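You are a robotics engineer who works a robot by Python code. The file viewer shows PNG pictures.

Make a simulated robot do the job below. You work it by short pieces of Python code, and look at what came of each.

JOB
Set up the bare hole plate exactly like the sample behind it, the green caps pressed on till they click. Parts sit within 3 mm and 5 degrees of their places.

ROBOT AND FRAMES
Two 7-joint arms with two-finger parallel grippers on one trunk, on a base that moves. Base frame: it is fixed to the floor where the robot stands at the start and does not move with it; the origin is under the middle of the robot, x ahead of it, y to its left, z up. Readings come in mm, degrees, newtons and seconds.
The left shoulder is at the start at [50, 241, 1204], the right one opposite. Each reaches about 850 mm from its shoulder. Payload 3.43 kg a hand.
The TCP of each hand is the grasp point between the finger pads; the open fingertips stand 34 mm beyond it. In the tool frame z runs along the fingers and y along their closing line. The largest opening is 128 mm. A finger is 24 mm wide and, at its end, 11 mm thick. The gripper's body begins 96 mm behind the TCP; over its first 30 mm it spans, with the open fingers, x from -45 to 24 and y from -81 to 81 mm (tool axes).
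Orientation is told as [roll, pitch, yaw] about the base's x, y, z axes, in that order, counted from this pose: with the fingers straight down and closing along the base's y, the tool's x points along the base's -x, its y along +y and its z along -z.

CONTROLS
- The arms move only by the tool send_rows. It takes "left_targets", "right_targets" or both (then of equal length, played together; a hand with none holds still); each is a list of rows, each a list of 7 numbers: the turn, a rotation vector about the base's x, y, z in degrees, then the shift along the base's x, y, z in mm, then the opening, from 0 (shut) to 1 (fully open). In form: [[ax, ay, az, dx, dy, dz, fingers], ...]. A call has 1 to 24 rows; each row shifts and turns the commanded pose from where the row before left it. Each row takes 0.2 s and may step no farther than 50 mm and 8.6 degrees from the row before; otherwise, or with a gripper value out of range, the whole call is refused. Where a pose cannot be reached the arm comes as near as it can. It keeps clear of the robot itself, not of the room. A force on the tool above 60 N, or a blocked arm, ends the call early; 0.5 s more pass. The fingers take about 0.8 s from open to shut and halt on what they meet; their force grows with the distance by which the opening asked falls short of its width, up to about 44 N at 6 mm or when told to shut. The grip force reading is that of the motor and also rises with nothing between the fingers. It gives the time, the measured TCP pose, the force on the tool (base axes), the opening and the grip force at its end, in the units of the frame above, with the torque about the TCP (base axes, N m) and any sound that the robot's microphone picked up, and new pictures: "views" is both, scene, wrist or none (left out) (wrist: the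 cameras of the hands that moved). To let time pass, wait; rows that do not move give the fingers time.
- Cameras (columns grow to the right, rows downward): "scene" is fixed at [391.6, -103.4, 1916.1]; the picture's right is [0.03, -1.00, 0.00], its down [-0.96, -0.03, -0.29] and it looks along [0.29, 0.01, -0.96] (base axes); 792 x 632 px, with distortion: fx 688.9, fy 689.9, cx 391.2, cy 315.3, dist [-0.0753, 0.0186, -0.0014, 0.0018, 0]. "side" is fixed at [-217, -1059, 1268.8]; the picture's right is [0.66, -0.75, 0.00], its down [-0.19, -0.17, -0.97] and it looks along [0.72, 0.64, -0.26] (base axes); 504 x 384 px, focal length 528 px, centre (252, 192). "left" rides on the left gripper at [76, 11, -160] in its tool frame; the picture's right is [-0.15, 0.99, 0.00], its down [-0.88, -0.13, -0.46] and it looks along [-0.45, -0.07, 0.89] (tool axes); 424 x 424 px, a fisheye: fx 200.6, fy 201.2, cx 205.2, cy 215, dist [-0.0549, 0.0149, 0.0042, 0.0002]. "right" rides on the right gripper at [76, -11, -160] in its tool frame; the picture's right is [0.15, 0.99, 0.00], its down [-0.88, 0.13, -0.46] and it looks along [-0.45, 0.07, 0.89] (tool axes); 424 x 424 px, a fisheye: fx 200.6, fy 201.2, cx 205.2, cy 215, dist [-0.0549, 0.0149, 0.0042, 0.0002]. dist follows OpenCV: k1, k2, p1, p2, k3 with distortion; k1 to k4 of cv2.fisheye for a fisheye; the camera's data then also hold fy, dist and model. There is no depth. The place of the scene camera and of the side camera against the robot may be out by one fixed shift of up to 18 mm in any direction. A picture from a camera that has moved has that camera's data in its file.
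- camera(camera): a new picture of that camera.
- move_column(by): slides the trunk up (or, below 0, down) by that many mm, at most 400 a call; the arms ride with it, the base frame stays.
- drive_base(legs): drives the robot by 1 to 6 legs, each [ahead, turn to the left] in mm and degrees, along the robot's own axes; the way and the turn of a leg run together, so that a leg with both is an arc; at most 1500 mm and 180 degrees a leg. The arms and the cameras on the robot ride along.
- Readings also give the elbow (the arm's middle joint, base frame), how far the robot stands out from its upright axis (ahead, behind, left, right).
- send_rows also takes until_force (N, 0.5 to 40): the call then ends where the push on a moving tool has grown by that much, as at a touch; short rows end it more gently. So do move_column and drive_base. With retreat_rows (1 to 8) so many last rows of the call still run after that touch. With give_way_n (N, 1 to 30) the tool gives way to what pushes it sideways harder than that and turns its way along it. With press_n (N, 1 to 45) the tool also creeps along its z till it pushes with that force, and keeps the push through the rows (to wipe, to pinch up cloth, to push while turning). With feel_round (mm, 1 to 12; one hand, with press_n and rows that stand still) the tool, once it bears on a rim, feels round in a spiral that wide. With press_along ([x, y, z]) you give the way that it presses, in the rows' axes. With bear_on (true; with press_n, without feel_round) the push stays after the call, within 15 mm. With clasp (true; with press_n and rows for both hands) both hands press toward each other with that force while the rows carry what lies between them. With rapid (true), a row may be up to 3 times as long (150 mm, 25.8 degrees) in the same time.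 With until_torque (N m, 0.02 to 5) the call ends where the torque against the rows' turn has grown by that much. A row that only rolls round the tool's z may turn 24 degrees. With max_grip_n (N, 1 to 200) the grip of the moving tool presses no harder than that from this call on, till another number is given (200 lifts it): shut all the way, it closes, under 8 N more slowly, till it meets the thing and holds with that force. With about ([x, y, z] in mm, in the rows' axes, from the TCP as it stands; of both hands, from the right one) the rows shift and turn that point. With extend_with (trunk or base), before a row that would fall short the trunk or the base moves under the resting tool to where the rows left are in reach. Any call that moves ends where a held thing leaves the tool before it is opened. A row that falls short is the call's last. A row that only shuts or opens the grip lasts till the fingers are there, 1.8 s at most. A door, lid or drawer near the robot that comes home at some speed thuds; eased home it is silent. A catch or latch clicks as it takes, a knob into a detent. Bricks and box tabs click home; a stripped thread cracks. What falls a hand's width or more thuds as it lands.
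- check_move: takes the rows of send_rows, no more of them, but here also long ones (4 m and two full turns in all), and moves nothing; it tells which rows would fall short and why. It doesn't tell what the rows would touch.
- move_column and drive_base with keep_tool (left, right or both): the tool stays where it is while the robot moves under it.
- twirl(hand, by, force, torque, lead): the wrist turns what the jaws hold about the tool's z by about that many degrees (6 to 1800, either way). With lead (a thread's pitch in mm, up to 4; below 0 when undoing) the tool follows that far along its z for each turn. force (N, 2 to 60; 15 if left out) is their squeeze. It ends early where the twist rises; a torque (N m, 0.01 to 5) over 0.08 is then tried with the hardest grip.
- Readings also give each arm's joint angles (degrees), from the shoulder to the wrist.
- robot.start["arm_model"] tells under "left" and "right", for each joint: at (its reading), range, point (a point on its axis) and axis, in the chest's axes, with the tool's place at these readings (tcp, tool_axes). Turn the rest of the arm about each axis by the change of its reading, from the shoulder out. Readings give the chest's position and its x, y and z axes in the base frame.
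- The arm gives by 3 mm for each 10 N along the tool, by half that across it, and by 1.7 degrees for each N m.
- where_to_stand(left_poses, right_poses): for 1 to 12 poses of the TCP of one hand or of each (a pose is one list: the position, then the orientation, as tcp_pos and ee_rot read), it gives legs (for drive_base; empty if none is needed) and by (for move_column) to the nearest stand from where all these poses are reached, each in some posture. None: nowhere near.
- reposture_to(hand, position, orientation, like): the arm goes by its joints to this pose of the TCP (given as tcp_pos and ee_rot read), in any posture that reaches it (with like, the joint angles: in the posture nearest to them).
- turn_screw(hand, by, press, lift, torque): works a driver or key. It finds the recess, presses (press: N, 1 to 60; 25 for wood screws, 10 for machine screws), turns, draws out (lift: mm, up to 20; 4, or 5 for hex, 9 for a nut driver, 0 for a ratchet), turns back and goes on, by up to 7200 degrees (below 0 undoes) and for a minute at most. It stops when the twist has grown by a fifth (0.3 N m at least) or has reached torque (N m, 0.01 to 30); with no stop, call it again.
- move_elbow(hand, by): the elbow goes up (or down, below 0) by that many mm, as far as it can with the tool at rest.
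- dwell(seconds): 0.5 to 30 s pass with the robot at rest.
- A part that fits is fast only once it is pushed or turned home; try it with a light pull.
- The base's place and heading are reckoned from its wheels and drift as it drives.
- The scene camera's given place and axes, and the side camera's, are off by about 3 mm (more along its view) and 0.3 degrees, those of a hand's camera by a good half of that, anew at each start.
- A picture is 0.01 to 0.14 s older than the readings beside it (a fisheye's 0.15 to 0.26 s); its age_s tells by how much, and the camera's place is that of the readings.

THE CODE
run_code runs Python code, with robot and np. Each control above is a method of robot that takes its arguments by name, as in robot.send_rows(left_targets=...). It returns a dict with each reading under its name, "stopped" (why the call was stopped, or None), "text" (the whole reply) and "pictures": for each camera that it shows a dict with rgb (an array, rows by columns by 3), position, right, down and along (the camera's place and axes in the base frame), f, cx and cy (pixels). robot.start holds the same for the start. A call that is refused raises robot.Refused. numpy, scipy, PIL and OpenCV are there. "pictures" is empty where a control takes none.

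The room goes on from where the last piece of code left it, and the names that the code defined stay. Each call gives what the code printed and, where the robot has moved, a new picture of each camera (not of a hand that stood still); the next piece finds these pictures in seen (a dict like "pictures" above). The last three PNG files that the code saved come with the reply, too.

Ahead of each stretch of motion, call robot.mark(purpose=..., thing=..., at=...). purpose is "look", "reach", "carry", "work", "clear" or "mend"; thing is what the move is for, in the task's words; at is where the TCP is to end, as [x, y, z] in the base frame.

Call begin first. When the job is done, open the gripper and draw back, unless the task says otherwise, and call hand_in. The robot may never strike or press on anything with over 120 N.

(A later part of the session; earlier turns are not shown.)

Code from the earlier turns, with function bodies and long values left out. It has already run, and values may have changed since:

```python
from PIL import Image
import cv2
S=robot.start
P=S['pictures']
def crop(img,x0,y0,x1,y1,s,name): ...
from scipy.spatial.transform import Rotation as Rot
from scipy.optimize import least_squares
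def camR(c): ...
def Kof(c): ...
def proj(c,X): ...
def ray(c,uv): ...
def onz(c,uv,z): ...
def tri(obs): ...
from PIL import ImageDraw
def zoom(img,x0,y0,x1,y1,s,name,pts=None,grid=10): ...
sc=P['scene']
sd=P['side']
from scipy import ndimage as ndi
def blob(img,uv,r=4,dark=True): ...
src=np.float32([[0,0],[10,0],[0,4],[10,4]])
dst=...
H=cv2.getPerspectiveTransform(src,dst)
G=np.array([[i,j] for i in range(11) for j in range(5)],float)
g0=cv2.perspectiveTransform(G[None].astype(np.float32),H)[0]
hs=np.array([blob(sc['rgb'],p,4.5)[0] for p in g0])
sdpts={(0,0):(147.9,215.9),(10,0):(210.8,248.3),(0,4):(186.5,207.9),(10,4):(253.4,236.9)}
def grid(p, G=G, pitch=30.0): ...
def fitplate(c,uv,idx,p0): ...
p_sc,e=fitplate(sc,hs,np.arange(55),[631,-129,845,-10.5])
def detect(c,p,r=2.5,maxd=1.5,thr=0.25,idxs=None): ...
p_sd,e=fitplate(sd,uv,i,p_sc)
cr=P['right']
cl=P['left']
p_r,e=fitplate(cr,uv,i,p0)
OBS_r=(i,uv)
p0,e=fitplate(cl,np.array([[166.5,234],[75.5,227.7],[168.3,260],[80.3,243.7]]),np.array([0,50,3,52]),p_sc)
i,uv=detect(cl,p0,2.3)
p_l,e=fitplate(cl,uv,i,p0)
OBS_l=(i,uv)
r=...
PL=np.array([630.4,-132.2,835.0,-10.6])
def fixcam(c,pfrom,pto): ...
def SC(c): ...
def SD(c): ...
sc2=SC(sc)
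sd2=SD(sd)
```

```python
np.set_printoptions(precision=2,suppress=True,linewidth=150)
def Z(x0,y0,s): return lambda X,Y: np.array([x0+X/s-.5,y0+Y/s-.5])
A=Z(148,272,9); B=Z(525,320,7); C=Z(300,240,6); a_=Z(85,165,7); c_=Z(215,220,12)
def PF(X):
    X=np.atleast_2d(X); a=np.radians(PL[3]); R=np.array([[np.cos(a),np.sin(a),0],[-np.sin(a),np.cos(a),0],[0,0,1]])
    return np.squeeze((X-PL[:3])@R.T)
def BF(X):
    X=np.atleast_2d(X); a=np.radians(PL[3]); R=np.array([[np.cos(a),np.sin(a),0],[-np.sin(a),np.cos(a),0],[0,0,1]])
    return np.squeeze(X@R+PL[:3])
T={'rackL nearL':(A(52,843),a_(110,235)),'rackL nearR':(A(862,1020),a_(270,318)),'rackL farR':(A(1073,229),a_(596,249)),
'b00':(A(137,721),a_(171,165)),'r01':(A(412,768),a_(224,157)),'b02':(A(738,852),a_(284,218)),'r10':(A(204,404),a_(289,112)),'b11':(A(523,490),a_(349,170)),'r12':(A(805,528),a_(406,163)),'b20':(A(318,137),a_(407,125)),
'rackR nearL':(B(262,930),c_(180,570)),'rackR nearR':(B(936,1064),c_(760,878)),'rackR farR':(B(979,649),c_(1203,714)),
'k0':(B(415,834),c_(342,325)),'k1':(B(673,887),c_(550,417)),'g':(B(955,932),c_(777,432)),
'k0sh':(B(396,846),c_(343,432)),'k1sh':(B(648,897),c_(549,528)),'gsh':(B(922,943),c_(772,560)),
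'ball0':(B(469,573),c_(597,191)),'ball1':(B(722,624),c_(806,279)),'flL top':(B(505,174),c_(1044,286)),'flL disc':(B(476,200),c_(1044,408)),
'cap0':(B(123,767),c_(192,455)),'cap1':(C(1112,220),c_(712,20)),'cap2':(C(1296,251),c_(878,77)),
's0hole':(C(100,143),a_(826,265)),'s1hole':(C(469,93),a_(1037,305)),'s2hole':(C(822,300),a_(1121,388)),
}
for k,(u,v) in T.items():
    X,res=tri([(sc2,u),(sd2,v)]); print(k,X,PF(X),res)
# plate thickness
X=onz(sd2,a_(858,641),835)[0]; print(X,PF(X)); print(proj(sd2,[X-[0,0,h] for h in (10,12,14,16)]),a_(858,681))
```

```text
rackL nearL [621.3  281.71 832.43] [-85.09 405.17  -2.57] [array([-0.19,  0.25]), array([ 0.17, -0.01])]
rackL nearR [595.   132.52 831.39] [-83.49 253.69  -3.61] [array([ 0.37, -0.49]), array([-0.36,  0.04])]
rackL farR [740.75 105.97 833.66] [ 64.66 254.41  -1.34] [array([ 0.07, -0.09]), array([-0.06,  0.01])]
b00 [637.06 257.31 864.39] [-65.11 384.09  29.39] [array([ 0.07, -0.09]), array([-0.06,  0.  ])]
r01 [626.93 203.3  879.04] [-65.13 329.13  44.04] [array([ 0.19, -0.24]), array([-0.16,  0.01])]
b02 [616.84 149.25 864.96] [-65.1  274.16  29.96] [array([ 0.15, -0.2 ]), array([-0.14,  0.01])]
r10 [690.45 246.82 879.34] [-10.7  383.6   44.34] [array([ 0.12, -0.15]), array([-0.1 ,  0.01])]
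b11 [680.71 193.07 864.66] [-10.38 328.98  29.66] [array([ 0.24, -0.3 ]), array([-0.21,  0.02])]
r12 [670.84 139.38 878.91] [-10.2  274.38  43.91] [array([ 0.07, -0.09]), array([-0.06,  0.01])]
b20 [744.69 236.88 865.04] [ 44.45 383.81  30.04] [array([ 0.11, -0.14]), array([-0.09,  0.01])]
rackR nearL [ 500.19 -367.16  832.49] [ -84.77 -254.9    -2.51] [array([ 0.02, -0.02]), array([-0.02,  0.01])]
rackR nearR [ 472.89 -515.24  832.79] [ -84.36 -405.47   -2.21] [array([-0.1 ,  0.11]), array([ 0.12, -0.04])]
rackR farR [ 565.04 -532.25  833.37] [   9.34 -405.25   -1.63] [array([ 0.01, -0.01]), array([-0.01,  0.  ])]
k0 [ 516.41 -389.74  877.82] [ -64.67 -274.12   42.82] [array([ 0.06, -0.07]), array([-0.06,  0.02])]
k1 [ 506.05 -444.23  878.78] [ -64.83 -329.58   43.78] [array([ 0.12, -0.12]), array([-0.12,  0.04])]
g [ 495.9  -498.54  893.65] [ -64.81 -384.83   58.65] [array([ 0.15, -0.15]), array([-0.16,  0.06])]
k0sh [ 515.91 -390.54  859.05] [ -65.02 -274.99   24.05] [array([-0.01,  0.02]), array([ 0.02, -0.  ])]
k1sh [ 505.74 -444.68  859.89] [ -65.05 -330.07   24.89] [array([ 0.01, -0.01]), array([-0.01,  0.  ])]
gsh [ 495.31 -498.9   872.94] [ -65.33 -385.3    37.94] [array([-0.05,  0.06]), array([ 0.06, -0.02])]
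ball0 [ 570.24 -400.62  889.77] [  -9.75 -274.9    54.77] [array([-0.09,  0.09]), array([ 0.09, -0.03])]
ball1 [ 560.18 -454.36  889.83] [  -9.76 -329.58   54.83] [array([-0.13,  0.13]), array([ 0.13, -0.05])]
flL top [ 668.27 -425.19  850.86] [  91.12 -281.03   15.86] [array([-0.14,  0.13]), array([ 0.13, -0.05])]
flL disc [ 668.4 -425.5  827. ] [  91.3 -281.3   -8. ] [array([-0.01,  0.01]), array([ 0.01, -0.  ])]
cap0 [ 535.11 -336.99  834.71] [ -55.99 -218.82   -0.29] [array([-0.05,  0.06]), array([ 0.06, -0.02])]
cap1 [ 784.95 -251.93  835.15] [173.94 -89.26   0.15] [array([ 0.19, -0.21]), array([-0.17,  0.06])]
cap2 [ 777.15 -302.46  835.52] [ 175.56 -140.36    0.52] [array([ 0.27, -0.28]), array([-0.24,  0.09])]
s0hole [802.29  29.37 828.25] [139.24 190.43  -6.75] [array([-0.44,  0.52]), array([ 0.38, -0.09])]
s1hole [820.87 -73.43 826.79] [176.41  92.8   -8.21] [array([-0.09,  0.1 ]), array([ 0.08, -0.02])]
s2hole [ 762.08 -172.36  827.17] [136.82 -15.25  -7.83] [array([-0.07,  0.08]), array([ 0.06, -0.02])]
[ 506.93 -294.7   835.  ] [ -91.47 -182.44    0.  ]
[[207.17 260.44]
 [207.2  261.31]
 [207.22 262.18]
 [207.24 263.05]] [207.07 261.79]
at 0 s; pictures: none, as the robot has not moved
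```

```python
SA=Z(315,85,5)
sh={(0,4):(248,177),(1,4):(340,193),(2,4):(433,210),(3,4):(526,227),(4,4):(619,244),(6,4):(806,279),(7,4):(901,297),(8,4):(995,315),(9,4):(1089,333),(10,4):(1184,351),
(0,3):(231,271),(4,3):(600,339),(5,3):(694,357),(6,3):(787,374),(7,3):(881,391),(10,3):(1163,446),(5,2):(675,452),(6,2):(768,469),
(0,1):(196,458),(4,1):(564,528),(5,1):(656,546),(6,1):(749,563),(7,1):(842,581),(10,1):(1123,636),
(0,0):(179,551),(1,0):(269,568),(2,0):(361,586),(3,0):(453,604),(4,0):(545,622),(5,0):(637,639),(7,0):(823,676),(8,0):(916,693),(9,0):(1009,712),(10,0):(1103,730)}
Gs=np.array(list(sh.keys()),float); us=np.array([blob(sc['rgb'],SA(*v),4.2)[0] for v in sh.values()])
def samp(p,L):
    R=Rot.from_euler('y',-p[3],degrees=True).as_matrix()
    return np.atleast_2d(BF(np.atleast_2d(L)@R.T+p[:3]))
Ls=np.c_[(Gs[:,1]-2)*30,-(Gs[:,0]-5)*30,np.zeros(len(Gs))]
r=least_squares(lambda p:(proj(sc2,samp(p,Ls))-us).ravel(),[300,0,60,20]); ps=r.x; print(ps,np.sqrt(np.mean(r.fun**2)))
def SL(X):
    R=Rot.from_euler('y',-ps[3],degrees=True).as_matrix(); return (PF(X)-ps[:3])@R
b_=Z(230,130,12)
T={'ballE':(SA(716,236),b_(789,187)),'ballA':(SA(735,652),b_(510,484)),'capC1':(SA(192,346),b_(219,250)),'capC5':(SA(577,420),b_(541,322)),'capC8':(SA(873,471),b_(783,327)),
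'flL':(SA(383,384),b_(373,293)),'flS':(SA(1047,503),b_(945,380)),'rB9':(SA(946,593),b_(806,502)),'rC11':(SA(1162,534),b_(1094,478)),'bB4':(SA(466,506),b_(386,441)),'bB2':(SA(278,469),b_(232,394))}
for k,(u,v) in T.items():
    X,res=tri([(sc2,u),(sd2,v)]); print(k,PF(X),SL(X),res)
bb=Z(200,120,6)
X,res=tri([(sc2,SA(1160,938)),(sd2,bb(665,686))]);print('block corner bottom',PF(X),res)
X,res=tri([(sc2,SA(1190,885)),(sd2,bb(665,575))]);print('block corner top',PF(X),res)
X,res=tri([(sc2,SA(1317,288)),(sd2,bb(963,322))]);print('block back top',PF(X),res)
zoom(sc['rgb'],560,160,660,240,10,'a.png')
zoom(sd['rgb'],345,200,405,250,16,'b.png')
zoom(sc['rgb'],335,125,565,230,6,'c.png')
```

```text
[294.97   0.06  90.56  23.93] 0.06573357166863986
ballE [325.7   -0.26 169.04] [59.92 -0.32 59.26] [array([ 0.1 , -0.11]), array([-0.07,  0.03])]
ballA [216.92 -30.17 118.96] [-59.82 -30.23  57.62] [array([-0.08,  0.09]), array([ 0.06, -0.02])]
capC1 [274.28 149.78 138.18] [  0.4  149.71  51.91] [array([ 0.1 , -0.11]), array([-0.07,  0.03])]
capC5 [274.66  29.57 138.33] [ 0.81 29.51 51.9 ] [array([ 0.62, -0.66]), array([-0.45,  0.19])]
capC8 [268.49 -60.08 152.03] [  0.72 -60.14  66.92] [array([ 0.46, -0.47]), array([-0.33,  0.15])]
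flL [274.69  90.21 136.33] [ 0.03 90.15 50.06] [array([ 0.19, -0.21]), array([-0.14,  0.05])]
flS [ 269.49 -111.87  148.97] [   0.41 -111.93   63.72] [array([-0.14,  0.13]), array([ 0.1 , -0.05])]
rB9 [249.41 -89.71 120.7 ] [-29.42 -89.77  46.03] [array([ 0.26, -0.26]), array([-0.19,  0.09])]
rC11 [ 276.24 -149.57  132.84] [   0.03 -149.63   46.24] [array([ 0.24, -0.23]), array([-0.17,  0.08])]
bB4 [254.    59.57 108.13] [-30.33  59.5   32.68] [array([ 0.18, -0.19]), array([-0.13,  0.05])]
bB2 [253.94 118.95 109.55] [-29.81 118.89  33.99] [array([ 0.27, -0.31]), array([-0.2 ,  0.07])]
block corner bottom [ 207.26 -189.99  -13.16] [array([-0.04,  0.04]), array([ 0.04, -0.02])]
block corner top [ 207.05 -188.99   34.69] [array([-0.3 ,  0.29]), array([ 0.25, -0.11])]
block back top [ 382.13 -188.4   114.82] [array([ 0.27, -0.25]), array([-0.19,  0.1 ])]
at 0 s; pictures: a.png, b.png, c.png
```

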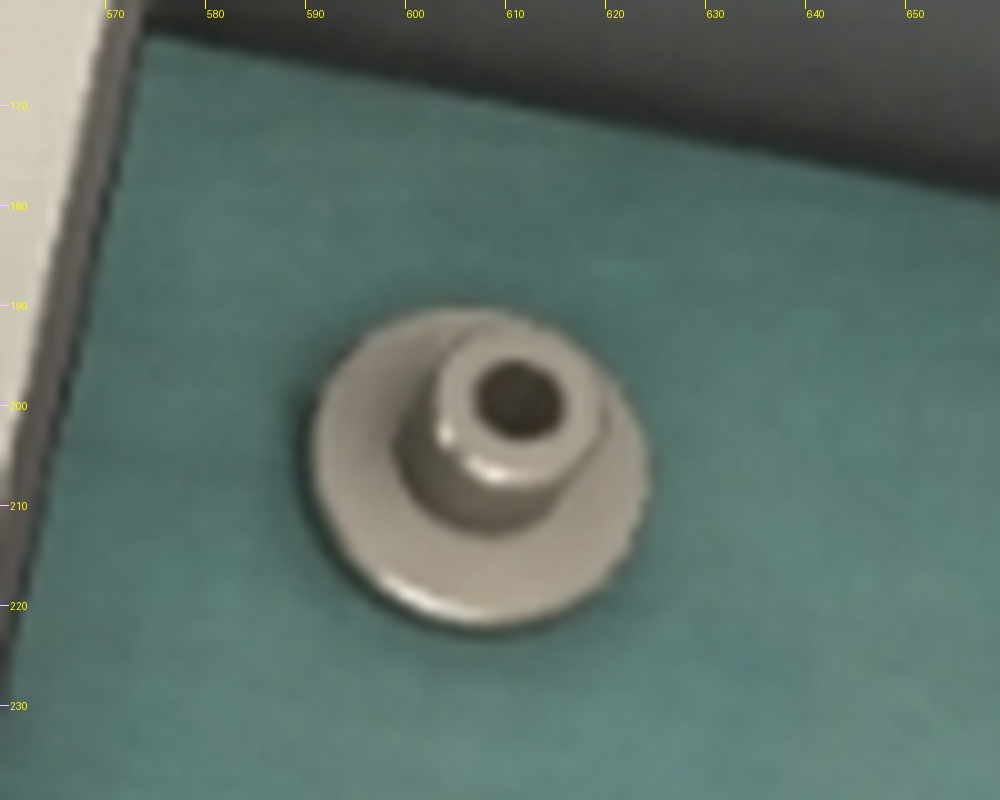

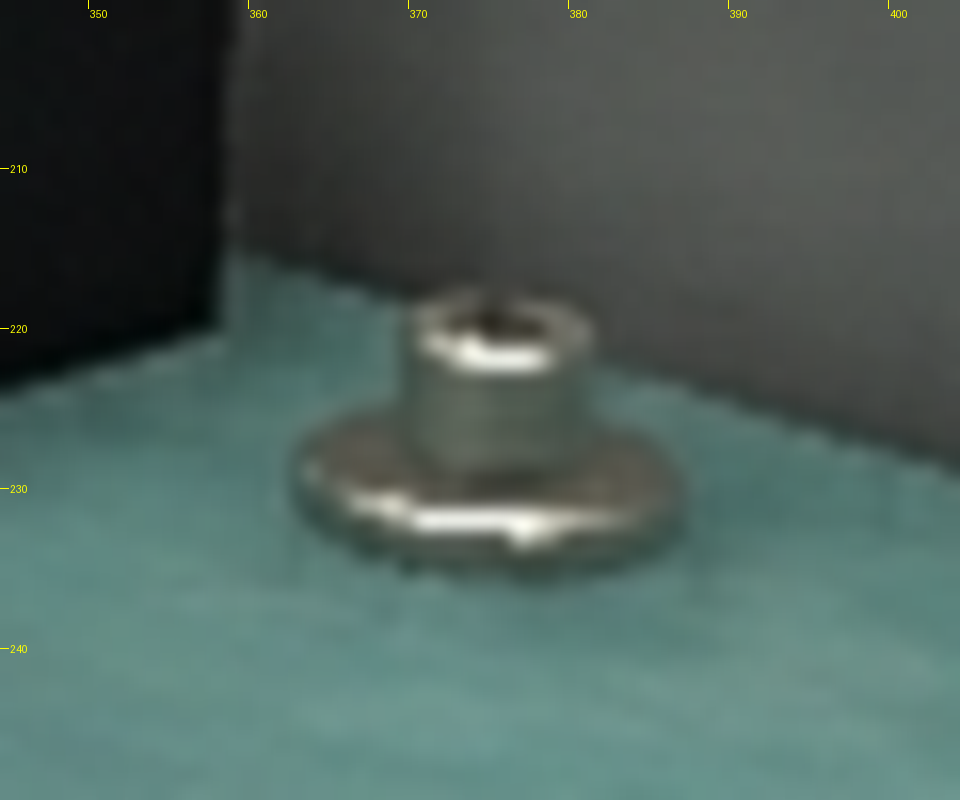

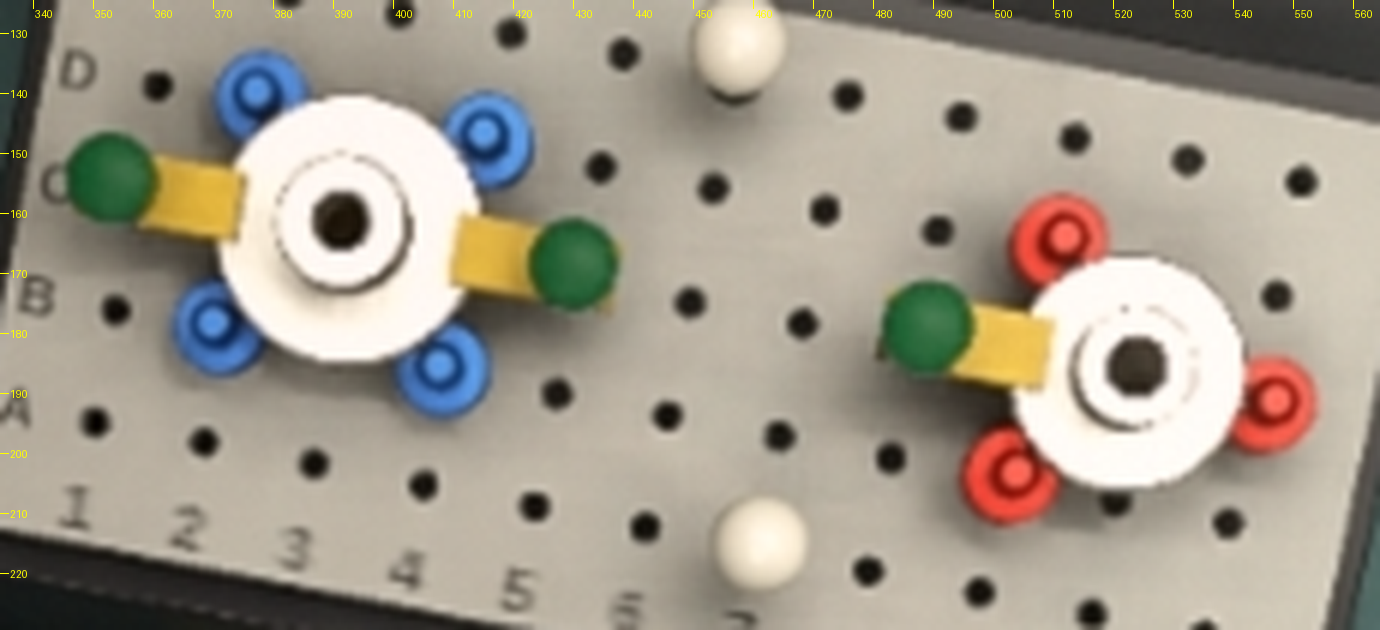

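```python
FS=Z(560,160,10); fs_=Z(345,200,16)
X,res=tri([(sc2,FS(519,399)),(sd2,fs_(502,325))]); print('flS top',PF(X),res)
X,res=tri([(sc2,FS(481,466)),(sd2,fs_(490,468))]); print('flS disc',PF(X),res)
def circ(x,y,z,r,n=48):
    t=np.linspace(0,2*np.pi,n+1); return np.c_[x+r*np.cos(t),y+r*np.sin(t),np.full(n+1,z)]
def stack(x,y,z,segs):
    out=[]
    for d,h in segs:
        out+= [circ(x,y,z,d/2),circ(x,y,z+h,d/2)]; z+=h
    return out
def strap(x,y,z,ang,L0=11,L1=33,W=18,Hh=6):
    a=np.radians(ang); u=np.array([np.cos(a),np.sin(a),0]); v=np.array([-np.sin(a),np.cos(a),0]); o=np.array([x,y,z])
    q=np.array([o-L0*u-W/2*v,o+L1*u-W/2*v,o+L1*u+W/2*v,o-L0*u+W/2*v,o-L0*u-W/2*v])
    return [q,q+[0,0,Hh],circ(x,y,z+Hh,4.2)]
def overlay(c,box,s,name,curves,tf=None,col=(255,0,255)):
    x0,y0,x1,y1=box
    im=Image.fromarray(c['rgb']).crop(box).resize((int((x1-x0)*s),int((y1-y0)*s)),Image.LANCZOS); d=ImageDraw.Draw(im)
    for q in curves:
        p=proj(c,(tf or BF)(q)); p=(p-[x0,y0]+.5)*s
        d.line([tuple(v) for v in p],fill=col,width=1)
    im.save(name)
BLUE=[(24,18),(11,14)];RED=[(24,32),(11,14)];BLK=[(15,26),(7,20)];GRY=[(15,40),(7,20)];CAP=[(23,16)];FLL=[(70,8),(34,24)];FLS=[(60,8),(30,24)]
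cv=stack(-30,120,0,BLUE)+stack(-30,60,0,BLUE)+stack(-30,-90,0,RED)+stack(0,-150,0,RED)+stack(0,90,18,FLL)+stack(0,-112.5,32,FLS)
cv+=strap(0,150,26,-90)+strap(0,30,26,90)+strap(0,-60,40,-90)+stack(0,150,36,CAP)+stack(0,30,36,CAP)+stack(0,-60,50,CAP)
overlay(sd2,(235,135,335,195),14,'a.png',cv,lambda L:samp(ps,L))
cv=stack(-65,-275,-2,BLK)+stack(-65,-330,-2,BLK)+stack(-65,-385,-2,GRY)+stack(91.2,-281.2,-14,FLL)+stack(-56,-218.8,-14,CAP)+stack(174,-89.3,-14,CAP)+stack(175.6,-140.4,-14,CAP)
overlay(sd2,(215,215,325,300),12,'b.png',cv)
cv=[]
for x,y,t in[(-65,385,BLUE),(-65,330,RED),(-65,275,BLUE),(-10,385,RED),(-10,330,BLUE),(-10,275,RED),(45,385,BLUE)]: cv+=stack(x,y,-2,t)
overlay(sc2,(148,272,275,392),9,'c.png',cv)
```

```text
flS top [ 348.56 -275.45   16.48] [array([ 0.17, -0.15]), array([-0.13,  0.07])]
flS disc [ 347.24 -275.97   -6.55] [array([ 0.15, -0.13]), array([-0.12,  0.06])]
at 0 s; pictures: a.png, b.png, c.png
```

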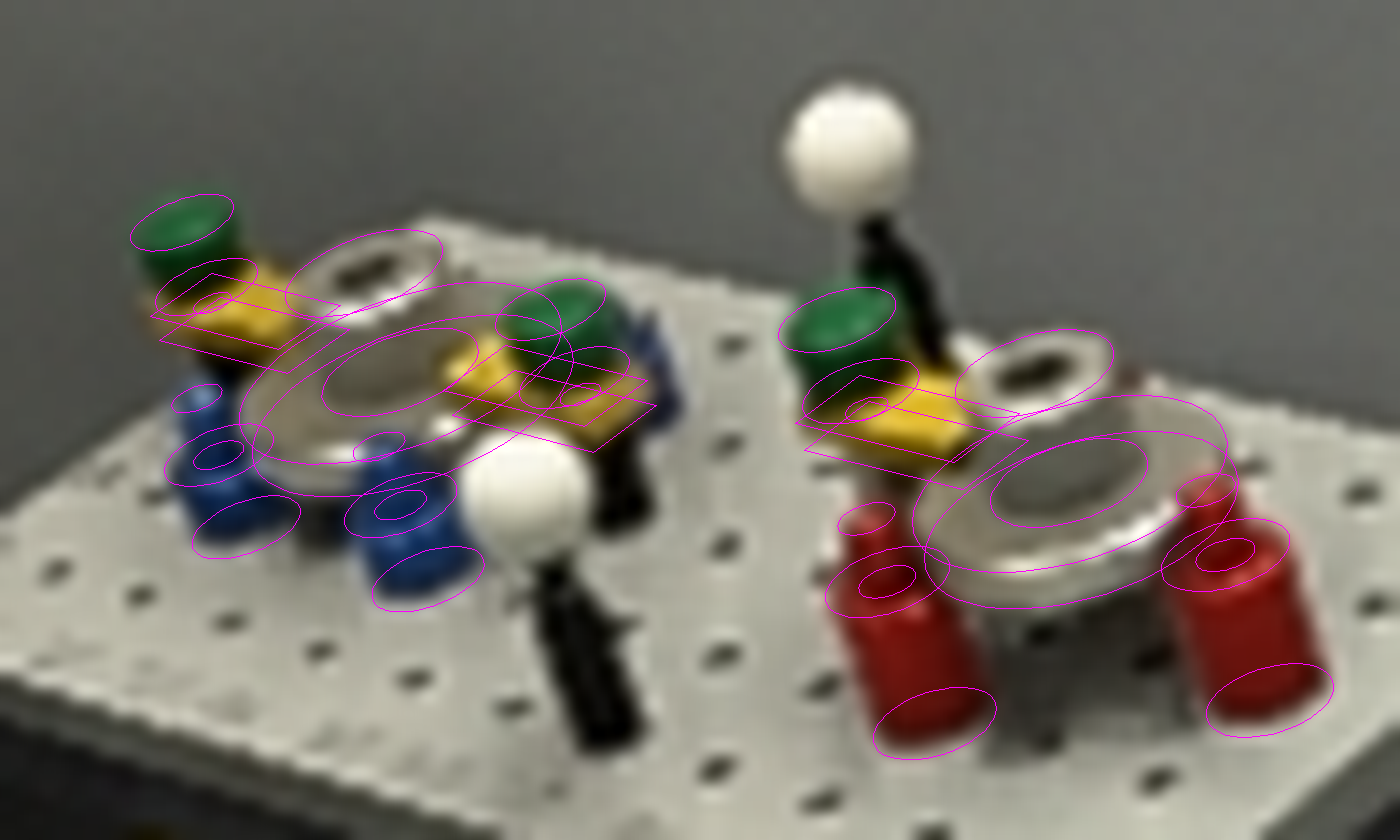

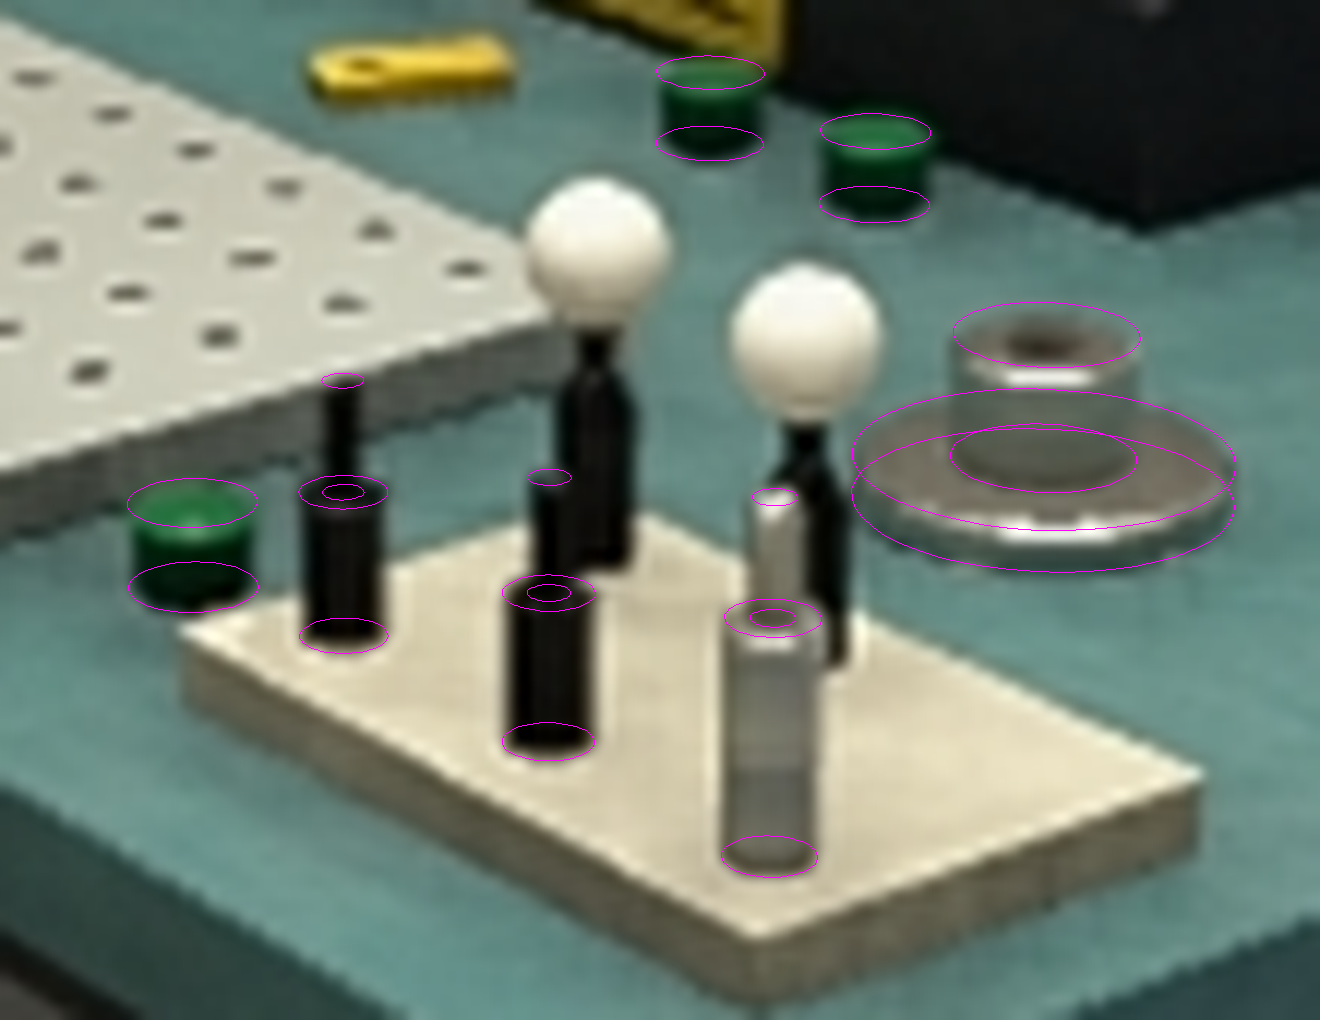

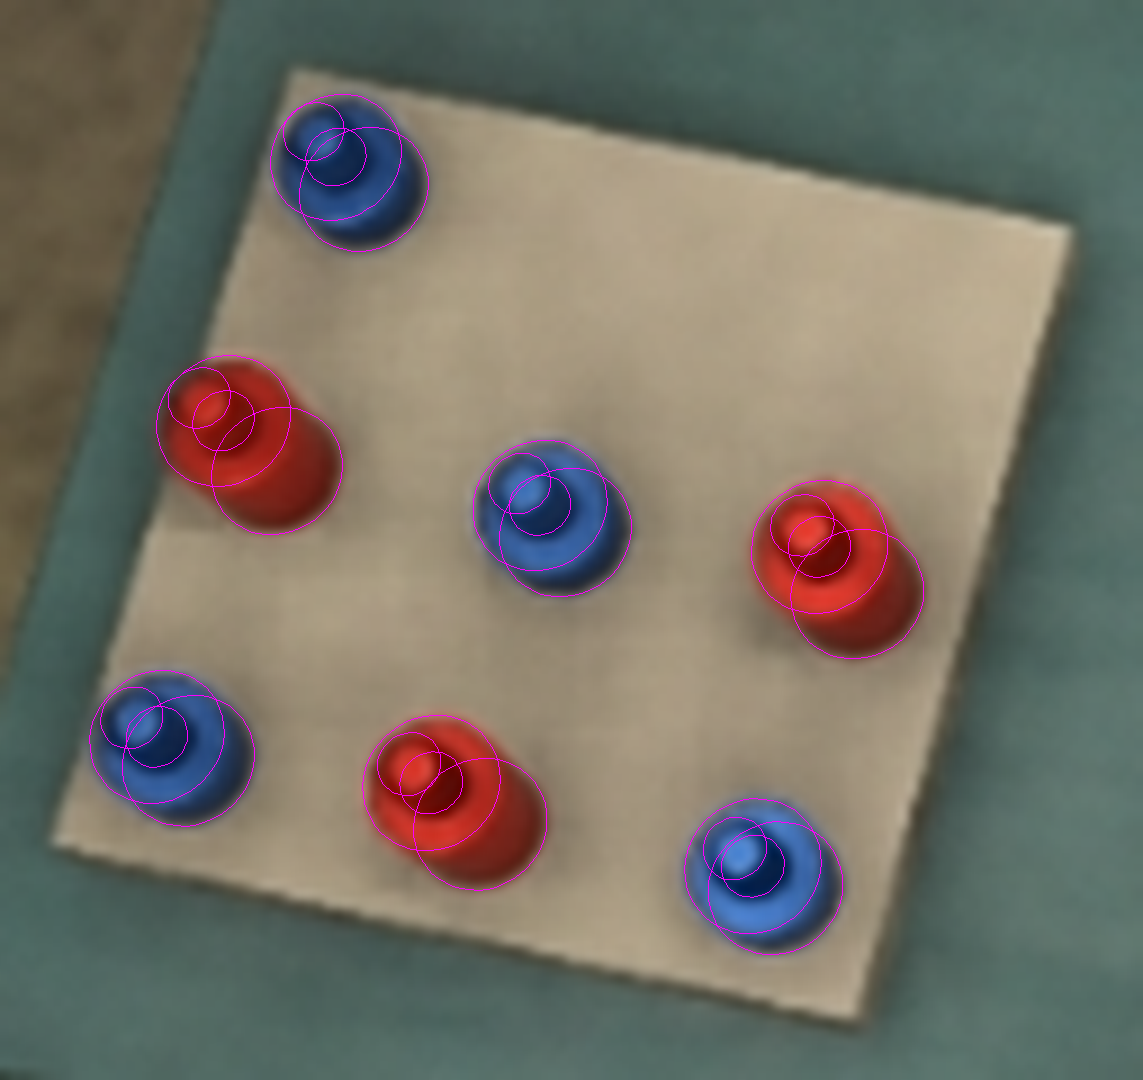

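```python
AM=S['arm_model']
def fk(hand,q):
    m=AM[hand]; R=np.eye(3); t=np.zeros(3); pts=[]
    for i in range(7):
        a=np.array(m['axis'][i]); a=a/np.linalg.norm(a); p=np.array(m['point'][i]); pts.append(R@p+t)
        Ri=Rot.from_rotvec(a*np.radians(q[i]-m['at'][i])).as_matrix()
        t=R@(p-Ri@p)+t; R=R@Ri
    return R@np.array(m['tcp'])+t, R@np.array(m['tool_axes']).T, pts
R0=np.diag([-1.,1,-1])
def Rof(e): return Rot.from_euler('xyz',e,degrees=True).as_matrix()@R0
def Eof(R): return Rot.from_matrix(R@R0.T).as_euler('xyz',degrees=True)
def ik(hand,p,R,q0):
    rg=np.array(AM[hand]['range'])
    def f(q):
        a,b,_=fk(hand,q); return np.r_[a-p,Rot.from_matrix(b@R.T).as_rotvec()*300,0.003*(q-q0)]
    r=least_squares(f,np.clip(q0,rg[:,0]+1e-3,rg[:,1]-1e-3),bounds=(rg[:,0],rg[:,1]))
    return r.x,np.linalg.norm(r.fun[:6])
for xb in (-400,-360,-320):
  print('xb',xb)
  for hand,pts in(('left',[(-65,385,40,0),(-65,275,40,0),(45,385,40,0),(-30,120,40,0),(0,-150,50,0),(139,180,25,60),(139,180,25,-120),(176,100,25,-90),(176,100,25,90),(0,150,60,90),(0,150,60,-90),(0,30,60,90),(0,30,60,-90)]),
                ('right',[(-65,-385,50,0),(0,150,50,0),(348,-276,30,0),(175,-90,25,0),(137,-15,25,-24),(0,-60,70,90),(0,-60,70,-90),(0,30,60,90),(0,30,60,-90),(0,150,60,90),(0,150,60,-90)])):
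    for x,y,z,yaw in pts:
        q=np.array(AM[hand]['at'])
        for fr in (0.33,0.66,1):
            q,e=ik(hand,np.array([x-xb,y,z+835-1203.]),Rof([0,0,yaw*fr]),q)
        print(hand,(x,y,z,yaw),np.round(q),round(e,1),np.round(fk(hand,q)[2][3]))
w=robot.where_to_stand(left_poses=[list(BF([x,y,z]))+[0,0,-10.6] for x,y,z in[(-65,385,40),(45,385,40),(0,-150,50),(176,100,25)]],right_poses=[list(BF([x,y,z]))+[0,0,-10.6] for x,y,z in[(-65,-385,50),(0,150,50),(348,-276,30),(175,-90,25)]])
print(w['text'])
```

```text
xb -400
left (-65, 385, 40, 0) [  93.   85. -112.  122. -100.   74. -142.] 0.0 [ 98. 548.  -5.]
left (-65, 275, 40, 0) [  91.   68. -111.  128. -103.   74. -117.] 0.0 [185. 521.  -5.]
left (45, 385, 40, 0) [  92.   67. -109.   98.  -92.   73. -148.] 0.0 [191. 518.  -2.]
left (-30, 120, 40, 0) [  88.   35. -106.  117.  -99.   75.  -97.] 0.0 [314. 405. -13.]
left (0, -150, 50, 0) [  88.  -16. -104.   67.  -86.   77.  -97.] 0.0 [342. 137. -13.]
left (139, 180, 25, 60) [  87.   29. -106.   76.  -88.   73.  -73.] 0.0 [329. 376. -19.]
left (139, 180, 25, -120) [ 110.   17. -147.  113. -128.   39. -172.] 164.0 [337. 322.  86.]
left (176, 100, 25, -90) [ 111.    6. -147.   96.  -95.   33. -172.] 121.0 [345. 262.  94.]
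left (176, 100, 25, 90) [  86.   12. -106.   57.  -84.   74.  -46.] 0.0 [356. 288. -26.]
left (0, 150, 60, 90) [  89.   40. -103.  113.  -96.   78.  -16.] 0.0 [299. 426.  -8.]
left (0, 150, 60, -90) [ 123.   16. -147.  123.  -93.   37. -172.] 51.0 [310. 318. 152.]
left (0, 30, 60, 90) [  89.   18. -102.  102.  -93.   78.   -6.] 0.0 [350. 320.  -8.]
left (0, 30, 60, -90) [ 104.   12. -119.  109.  -90.   62. -172.] 37.1 [350. 290.  65.]
right (-65, -385, 50, 0) [ 71.  85. -87. 122.  80. -77.  38.] 0.0 [  92. -549.  -13.]
right (0, 150, 50, 0) [ 77. -15. -90.  67.  77. -88.  82.] 0.0 [ 337. -144.  -67.]
right (348, -276, 30, 0) [ 80.   6. -67.   8.  67. -74.   1.] 75.4 [ 357. -256.  -48.]
right (175, -90, 25, 0) [ 77.  12. -87.  56.  79. -83.  45.] 0.0 [ 350. -285.  -69.]
right (137, -15, 25, -24) [ 76.   5. -87.  60.  77. -85.  79.] 0.0 [ 351. -249.  -75.]
right (0, -60, 70, 90) [ 80.  25. -90. 106.  80. -89.  -9.] 0.0 [ 335. -353.  -52.]
right (0, -60, 70, -90) [ 69.  24. -78. 106.  73. -98. 169.] 0.0 [ 324. -349. -100.]
right (0, 30, 60, 90) [ 80.   8. -92.  93.  80. -87.  -5.] 0.0 [ 355. -267.  -55.]
right (0, 30, 60, -90) [ 69.   8. -79.  93.  69. -99. 172.] 0.0 [ 340. -262. -110.]
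right (0, 150, 60, 90) [ 80. -15. -93.  67.  82. -86.  -8.] 0.0 [ 341. -144.  -50.]
right (0, 150, 60, -90) [ 74. -15. -84.  67.  72. -93. 171.] 0.0 [ 334. -143.  -80.]
xb -360
left (-65, 385, 40, 0) [  92.   92. -112.  129. -103.   74. -141.] 0.0 [ 59. 552.  -7.]
left (-65, 275, 40, 0) [  90.   72. -113.  136. -107.   75. -114.] 0.0 [162. 531.  -7.]
left (45, 385, 40, 0) [  93.   73. -110.  107.  -95.   73. -145.] 0.0 [159. 532.  -2.]
left (-30, 120, 40, 0) [  87.   37. -106.  125. -102.   77.  -90.] 0.0 [310. 411. -18.]
left (0, -150, 50, 0) [  89.  -15. -104.   76.  -88.   76.  -89.] 0.0 [344. 142. -11.]
left (139, 180, 25, 60) [  87.   35. -106.   88.  -92.   73.  -66.] 0.0 [316. 401. -17.]
left (139, 180, 25, -120) [ 112.   16. -147.  118. -125.   41. -172.] 146.7 [335. 319.  96.]
left (176, 100, 25, -90) [ 113.    6. -147.  100.  -93.   33. -172.] 102.0 [342. 263. 104.]
left (176, 100, 25, 90) [  87.   18. -106.   72.  -87.   73.  -36.] 0.0 [350. 320. -21.]
left (0, 150, 60, 90) [  88.   43. -102.  122.  -99.   80.  -10.] 0.0 [291. 437. -14.]
left (0, 150, 60, -90) [ 125.   17. -147.  128.  -91.   37. -172.] 32.6 [305. 322. 158.]
left (0, 30, 60, 90) [  88.   19. -101.  110.  -96.   80.    2.] 0.0 [348. 325. -17.]
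left (0, 30, 60, -90) [ 102.   14. -116.  113.  -90.   65. -172.] 15.5 [350. 300.  54.]
right (-65, -385, 50, 0) [ 72.  92. -90. 130.  78. -75.  39.] 0.0 [  58. -552.   -3.]
right (0, 150, 50, 0) [ 76. -13. -91.  76.  76. -89.  89.] 0.0 [ 338. -150.  -74.]
right (348, -276, 30, 0) [ 79.   6. -69.   8.  68. -77.   1.] 44.0 [ 356. -257.  -49.]
right (175, -90, 25, 0) [ 76.  18. -87.  71.  77. -85.  53.] 0.0 [ 342. -318.  -74.]
right (137, -15, 25, -24) [ 74.  10. -86.  74.  75. -86.  88.] 0.0 [ 347. -275.  -83.]
right (0, -60, 70, 90) [ 79.  26. -90. 114.  79. -89.  -2.] 0.0 [ 332. -359.  -55.]
right (0, -60, 70, -90) [  57.   22.  -68.  114.   65. -109.  172.] 0.0 [ 302. -341. -152.]
right (0, 30, 60, 90) [ 80.   9. -93. 101.  79. -88.   3.] 0.0 [ 354. -270.  -57.]
right (0, 30, 60, -90) [  54.    4.  -67.  101.   55. -113.  172.] 0.0 [ 305. -246. -178.]
right (0, 150, 60, 90) [ 80. -13. -93.  76.  81. -87.   0.] 0.0 [ 342. -149.  -52.]
right (0, 150, 60, -90) [  59.  -16.  -71.   76.   53. -106.  172.] 0.0 [ 304. -136. -146.]
xb -320
left (-65, 385, 40, 0) [  90.   99. -113.  136. -106.   75. -141.] 0.0 [ 18. 550.  -8.]
left (-65, 275, 40, 0) [  89.   77. -115.  144. -111.   75. -110.] 0.0 [137. 539. -10.]
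left (45, 385, 40, 0) [  93.   80. -111.  116.  -98.   73. -143.] 0.0 [125. 543.  -3.]
left (-30, 120, 40, 0) [  85.   37. -107.  132. -106.   78.  -83.] 0.0 [308. 413. -26.]
left (0, -150, 50, 0) [  89.  -15. -104.   83.  -89.   76.  -81.] 0.0 [344. 141.  -9.]
left (139, 180, 25, 60) [  87.   39. -106.   99.  -95.   73.  -59.] 0.0 [303. 421. -18.]
left (139, 180, 25, -120) [ 114.   16. -147.  123. -123.   42. -172.] 128.7 [333. 316. 105.]
left (176, 100, 25, -90) [ 115.    6. -147.  105.  -92.   33. -172.] 83.1 [338. 264. 114.]
left (176, 100, 25, 90) [  87.   23. -105.   84.  -91.   74.  -28.] 0.0 [342. 344. -21.]
left (0, 150, 60, 90) [  85.   45. -101.  130. -102.   81.   -3.] 0.0 [284. 445. -23.]
left (0, 150, 60, -90) [ 127.   18. -147.  132.  -90.   37. -172.] 14.1 [299. 326. 165.]
left (0, 30, 60, 90) [ 85.  20. -99. 118. -99.  82.   9.] 0.0 [347. 326. -29.]
left (0, 30, 60, -90) [  92.   18. -106.  118.  -95.   75. -170.] 0.0 [351. 319.   6.]
right (-65, -385, 50, 0) [ 72.  99. -94. 136.  76. -73.  39.] 0.0 [  21. -550.    8.]
right (0, 150, 50, 0) [ 74. -13. -91.  83.  75. -91.  97.] 0.0 [ 336. -150.  -80.]
right (348, -276, 30, 0) [ 79.   7. -68.   8.  68. -80.   0.] 12.7 [ 356. -258.  -51.]
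right (175, -90, 25, 0) [ 74.  23. -87.  83.  76. -86.  61.] 0.0 [ 333. -342.  -79.]
right (137, -15, 25, -24) [ 72.  13. -86.  85.  73. -88.  95.] 0.0 [ 343. -293.  -91.]
right (0, -60, 70, 90) [ 78.  26. -91. 122.  78. -90.   6.] 0.0 [ 331. -360.  -58.]
right (0, -60, 70, -90) [  48.   21.  -62.  121.   60. -115.  172.] 11.9 [ 277. -337. -190.]
right (0, 30, 60, 90) [ 79.   9. -94. 108.  78. -89.  10.] 0.0 [ 354. -268.  -60.]
right (0, 30, 60, -90) [  48.    4.  -65.  107.   52. -115.  172.] 18.1 [ 285. -247. -203.]
right (0, 150, 60, 90) [ 80. -14. -94.  84.  80. -87.   8.] 0.0 [ 342. -149.  -54.]
right (0, 150, 60, -90) [  48.  -19.  -66.   84.   41. -115.  172.] 1.1 [ 269. -124. -186.]
legs: None
by: None
at 0 s; pictures: scene, side
```

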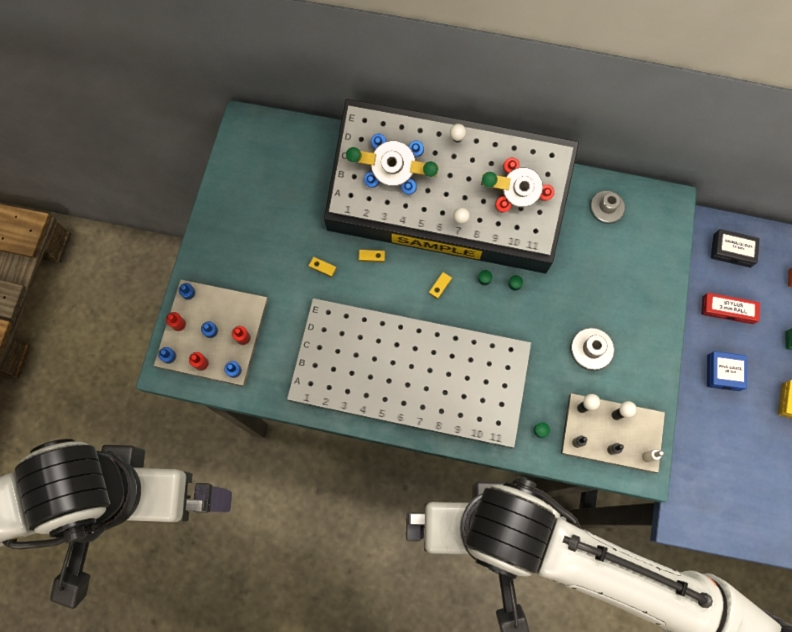

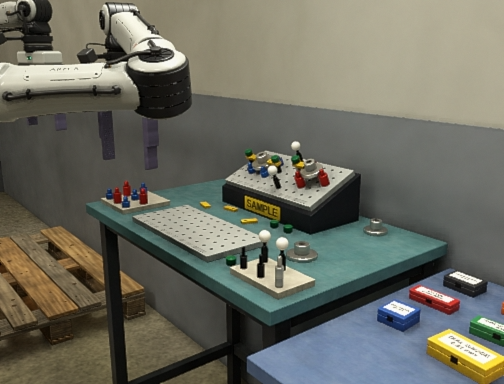

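```python
print('wheel R',onz(cr,[[215,82],[248,85],[275,95],[305,102]],60))
print('wheel L',onz(cl,[[120,94],[148,90],[178,80],[203,80]],60))
print('table corners',PF(onz(sc2,[[137,386],[667,498],[696,186],[229,100]],821)))
print('legs',PF(onz(cl,[[226,162],[103,155]],0)),PF(onz(cr,[[268,179],[147,130]],0)))
zoom(cr['rgb'],170,0,400,130,5,'a.png',grid=20)
zoom(cl['rgb'],30,0,260,130,5,'b.png',grid=20)
zoom(sd['rgb'],0,0,220,190,5,'c.png',grid=20)
```

```text
wheel R [[  67.23 -194.15   60.  ]
 [  45.83   -4.3    60.  ]
 [  63.9   166.98   60.  ]
 [  42.13  373.55   60.  ]]
wheel L [[  36.98 -325.97   60.  ]
 [  68.04 -140.74   60.  ]
 [  47.48   48.27   60.  ]
 [  74.57  193.14   60.  ]]
table corners [[-121.55  425.37  -14.  ]
 [-119.98 -427.85  -14.  ]
 [ 423.95 -427.99  -14.  ]
 [ 420.72  425.63  -14.  ]]
legs [[ -81.08  385.72 -835.  ]
 [-136.84 -471.12 -835.  ]] [[ -85.54  376.51 -835.  ]
 [-138.66 -468.08 -835.  ]]
at 0 s; pictures: a.png, b.png, c.png
```

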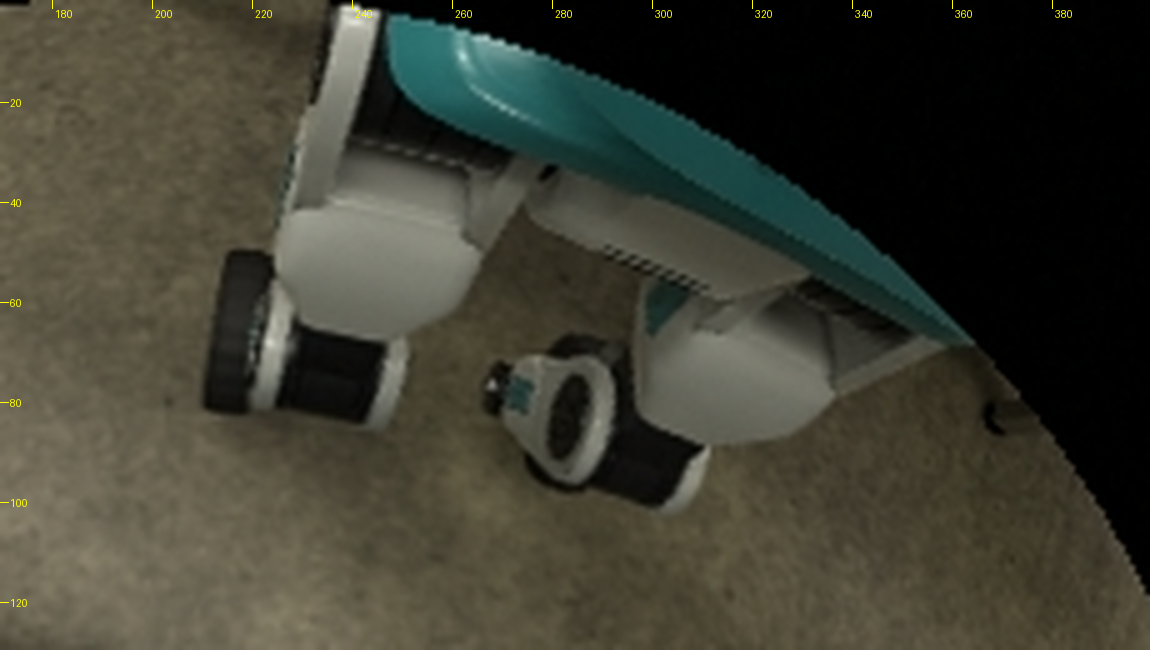

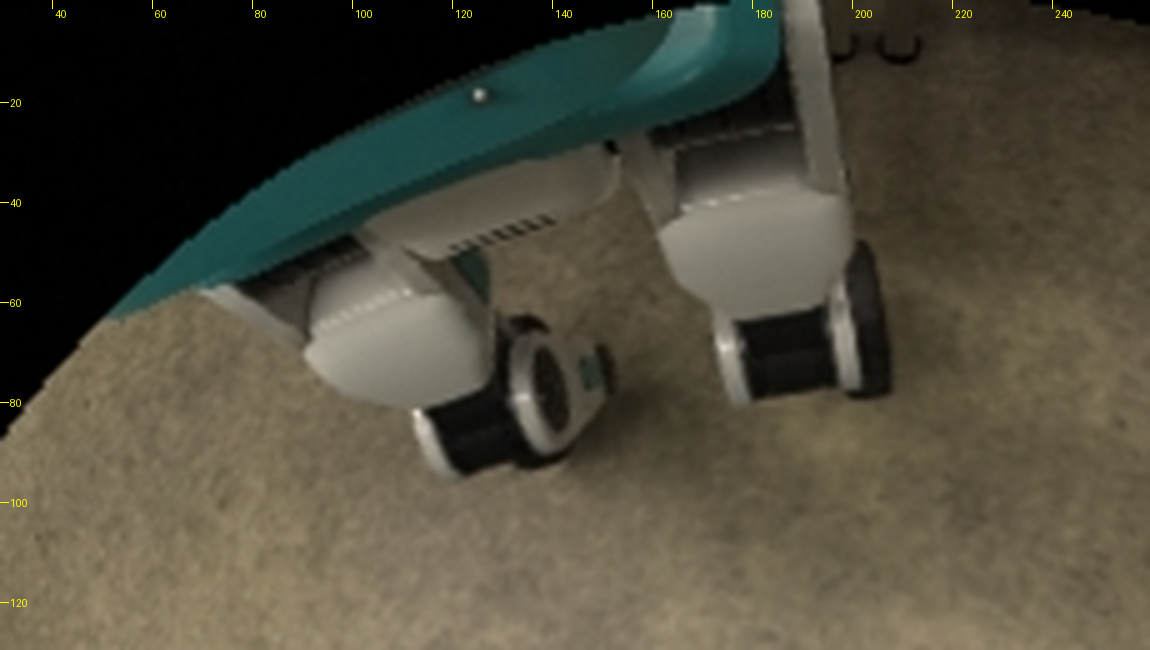

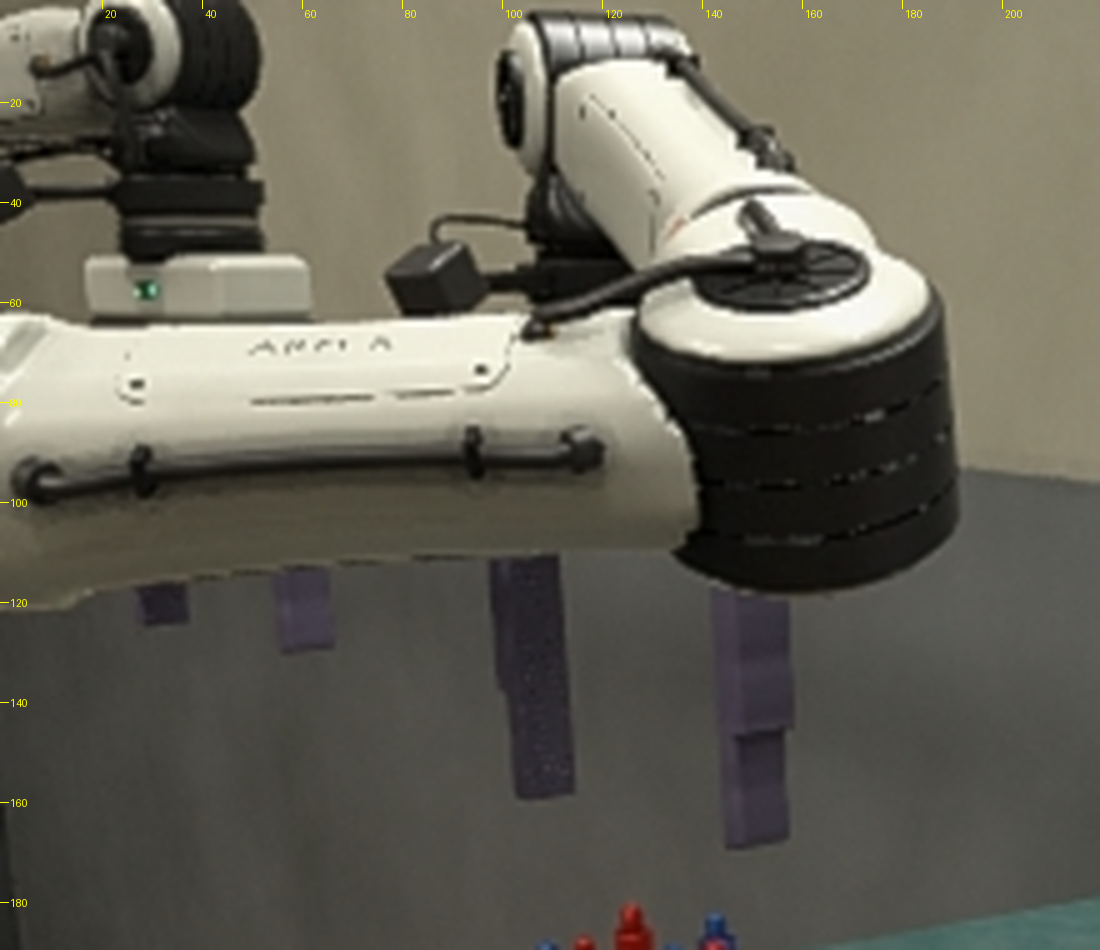

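```python
def yellow(img):
    f=img.astype(float); return (f[...,0]-f[...,2])
STR={}
for k,(hu,nu) in {'s0':((316.2,263.3),(333,271)),'s1':((377.7,255),(358,254.3)),'s2':((436.5,289.5),(446.5,274))}.items():
    h,_=blob(sc['rgb'][...,:1],hu,3.6)
    Hh=PF(onz(sc2,h,827)[0])
    Y=yellow(sc['rgb']); m=ndi.binary_fill_holes(Y>60); lab,n=ndi.label(m); l=lab[int(round(h[1])),int(round(h[0]))]
    w=np.clip((Y+25)/(np.median(Y[(lab==l)&(Y>60)])+25),0,1); w[ndi.binary_erosion(lab==l,iterations=1)]=1; w*=ndi.binary_dilation(lab==l,iterations=1)
    yy,xx=np.nonzero(w>0); Q=PF(onz(sc2,np.c_[xx,yy],826))[:,:2]; ww=w[yy,xx]
    c0=(Q*ww[:,None]).sum(0)/ww.sum(); Cv=((Q-c0).T*ww)@(Q-c0)/ww.sum(); ev,V=np.linalg.eigh(Cv); u=V[:,1]*np.sign(V[:,1]@(c0-Hh[:2]))
    STR[k]=(Hh[:2],np.degrees(np.arctan2(u[1],u[0])))
    print(k,Hh,c0,'size',np.sqrt(12*ev),'ang',STR[k][1],'hole-centre',np.linalg.norm(c0-Hh[:2]))
robot.mark(purpose='reach',thing='blue support in the left rack',at=BF([-65,275,60]).tolist())
r=robot.drive_base(legs=[[50,-10.5],[235,0]])
print(r['text'])
```

```text
s0 [140.5 189.9  -8. ] [138.07 179.39] size [20.23 44.81] ang -103.37523919260268 hole-centre 10.78784116173729
s1 [176.45  92.49  -8.  ] [174.42 102.76] size [21.05 43.81] ang 98.87845131786506 hole-centre 10.47237025454332
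s2 [136.85 -15.57  -8.  ] [146.65 -19.45] size [19.86 44.59] ang -22.151962305223154 hole-centre 10.531253635782093
time_s: 2.8
left_tcp_pos: [715.4, 35.0, 1115.5]
left_ee_rot: [0.0, 0.1, -10.1]
left_contact_force: [0.8, 0.3, 0.2]
left_moment: [0.0, 0.02, 0.0]
left_gripper_width: 128.0
left_grip_force: 0.0
left_joint angles: [113.3, 39.5, -91.4, 105.8, -68.9, 97.9, -112.4]
left_elbow: [631.7, 319.9, 1303.2]
right_tcp_pos: [631.7, -316.6, 1078.1]
right_ee_rot: [0.1, 0.1, -10.2]
right_contact_force: [0.9, 0.4, -0.4]
right_moment: [-0.01, 0.01, 0.04]
right_gripper_width: 127.9
right_grip_force: 0.1
right_joint angles: [91.2, 48.5, -69.8, 115.4, 100.2, -108.6, 68.8]
right_elbow: [464.6, -544.4, 1213.6]
trunk travel left (down, up): [-375.0, 26.0]
robot x, y, heading: [278.1, -48.0, -10.0]
stands out: [457.0, 280.0, 482.0, 527.0]
chest position: [281.6, -46.2, 1203.7]
chest axes: [[0.9842, -0.1773, -0.0004], [0.1773, 0.9842, 0.0], [0.0004, -0.0001, 1.0]]
at 3 s; pictures: scene, right, left, side
```

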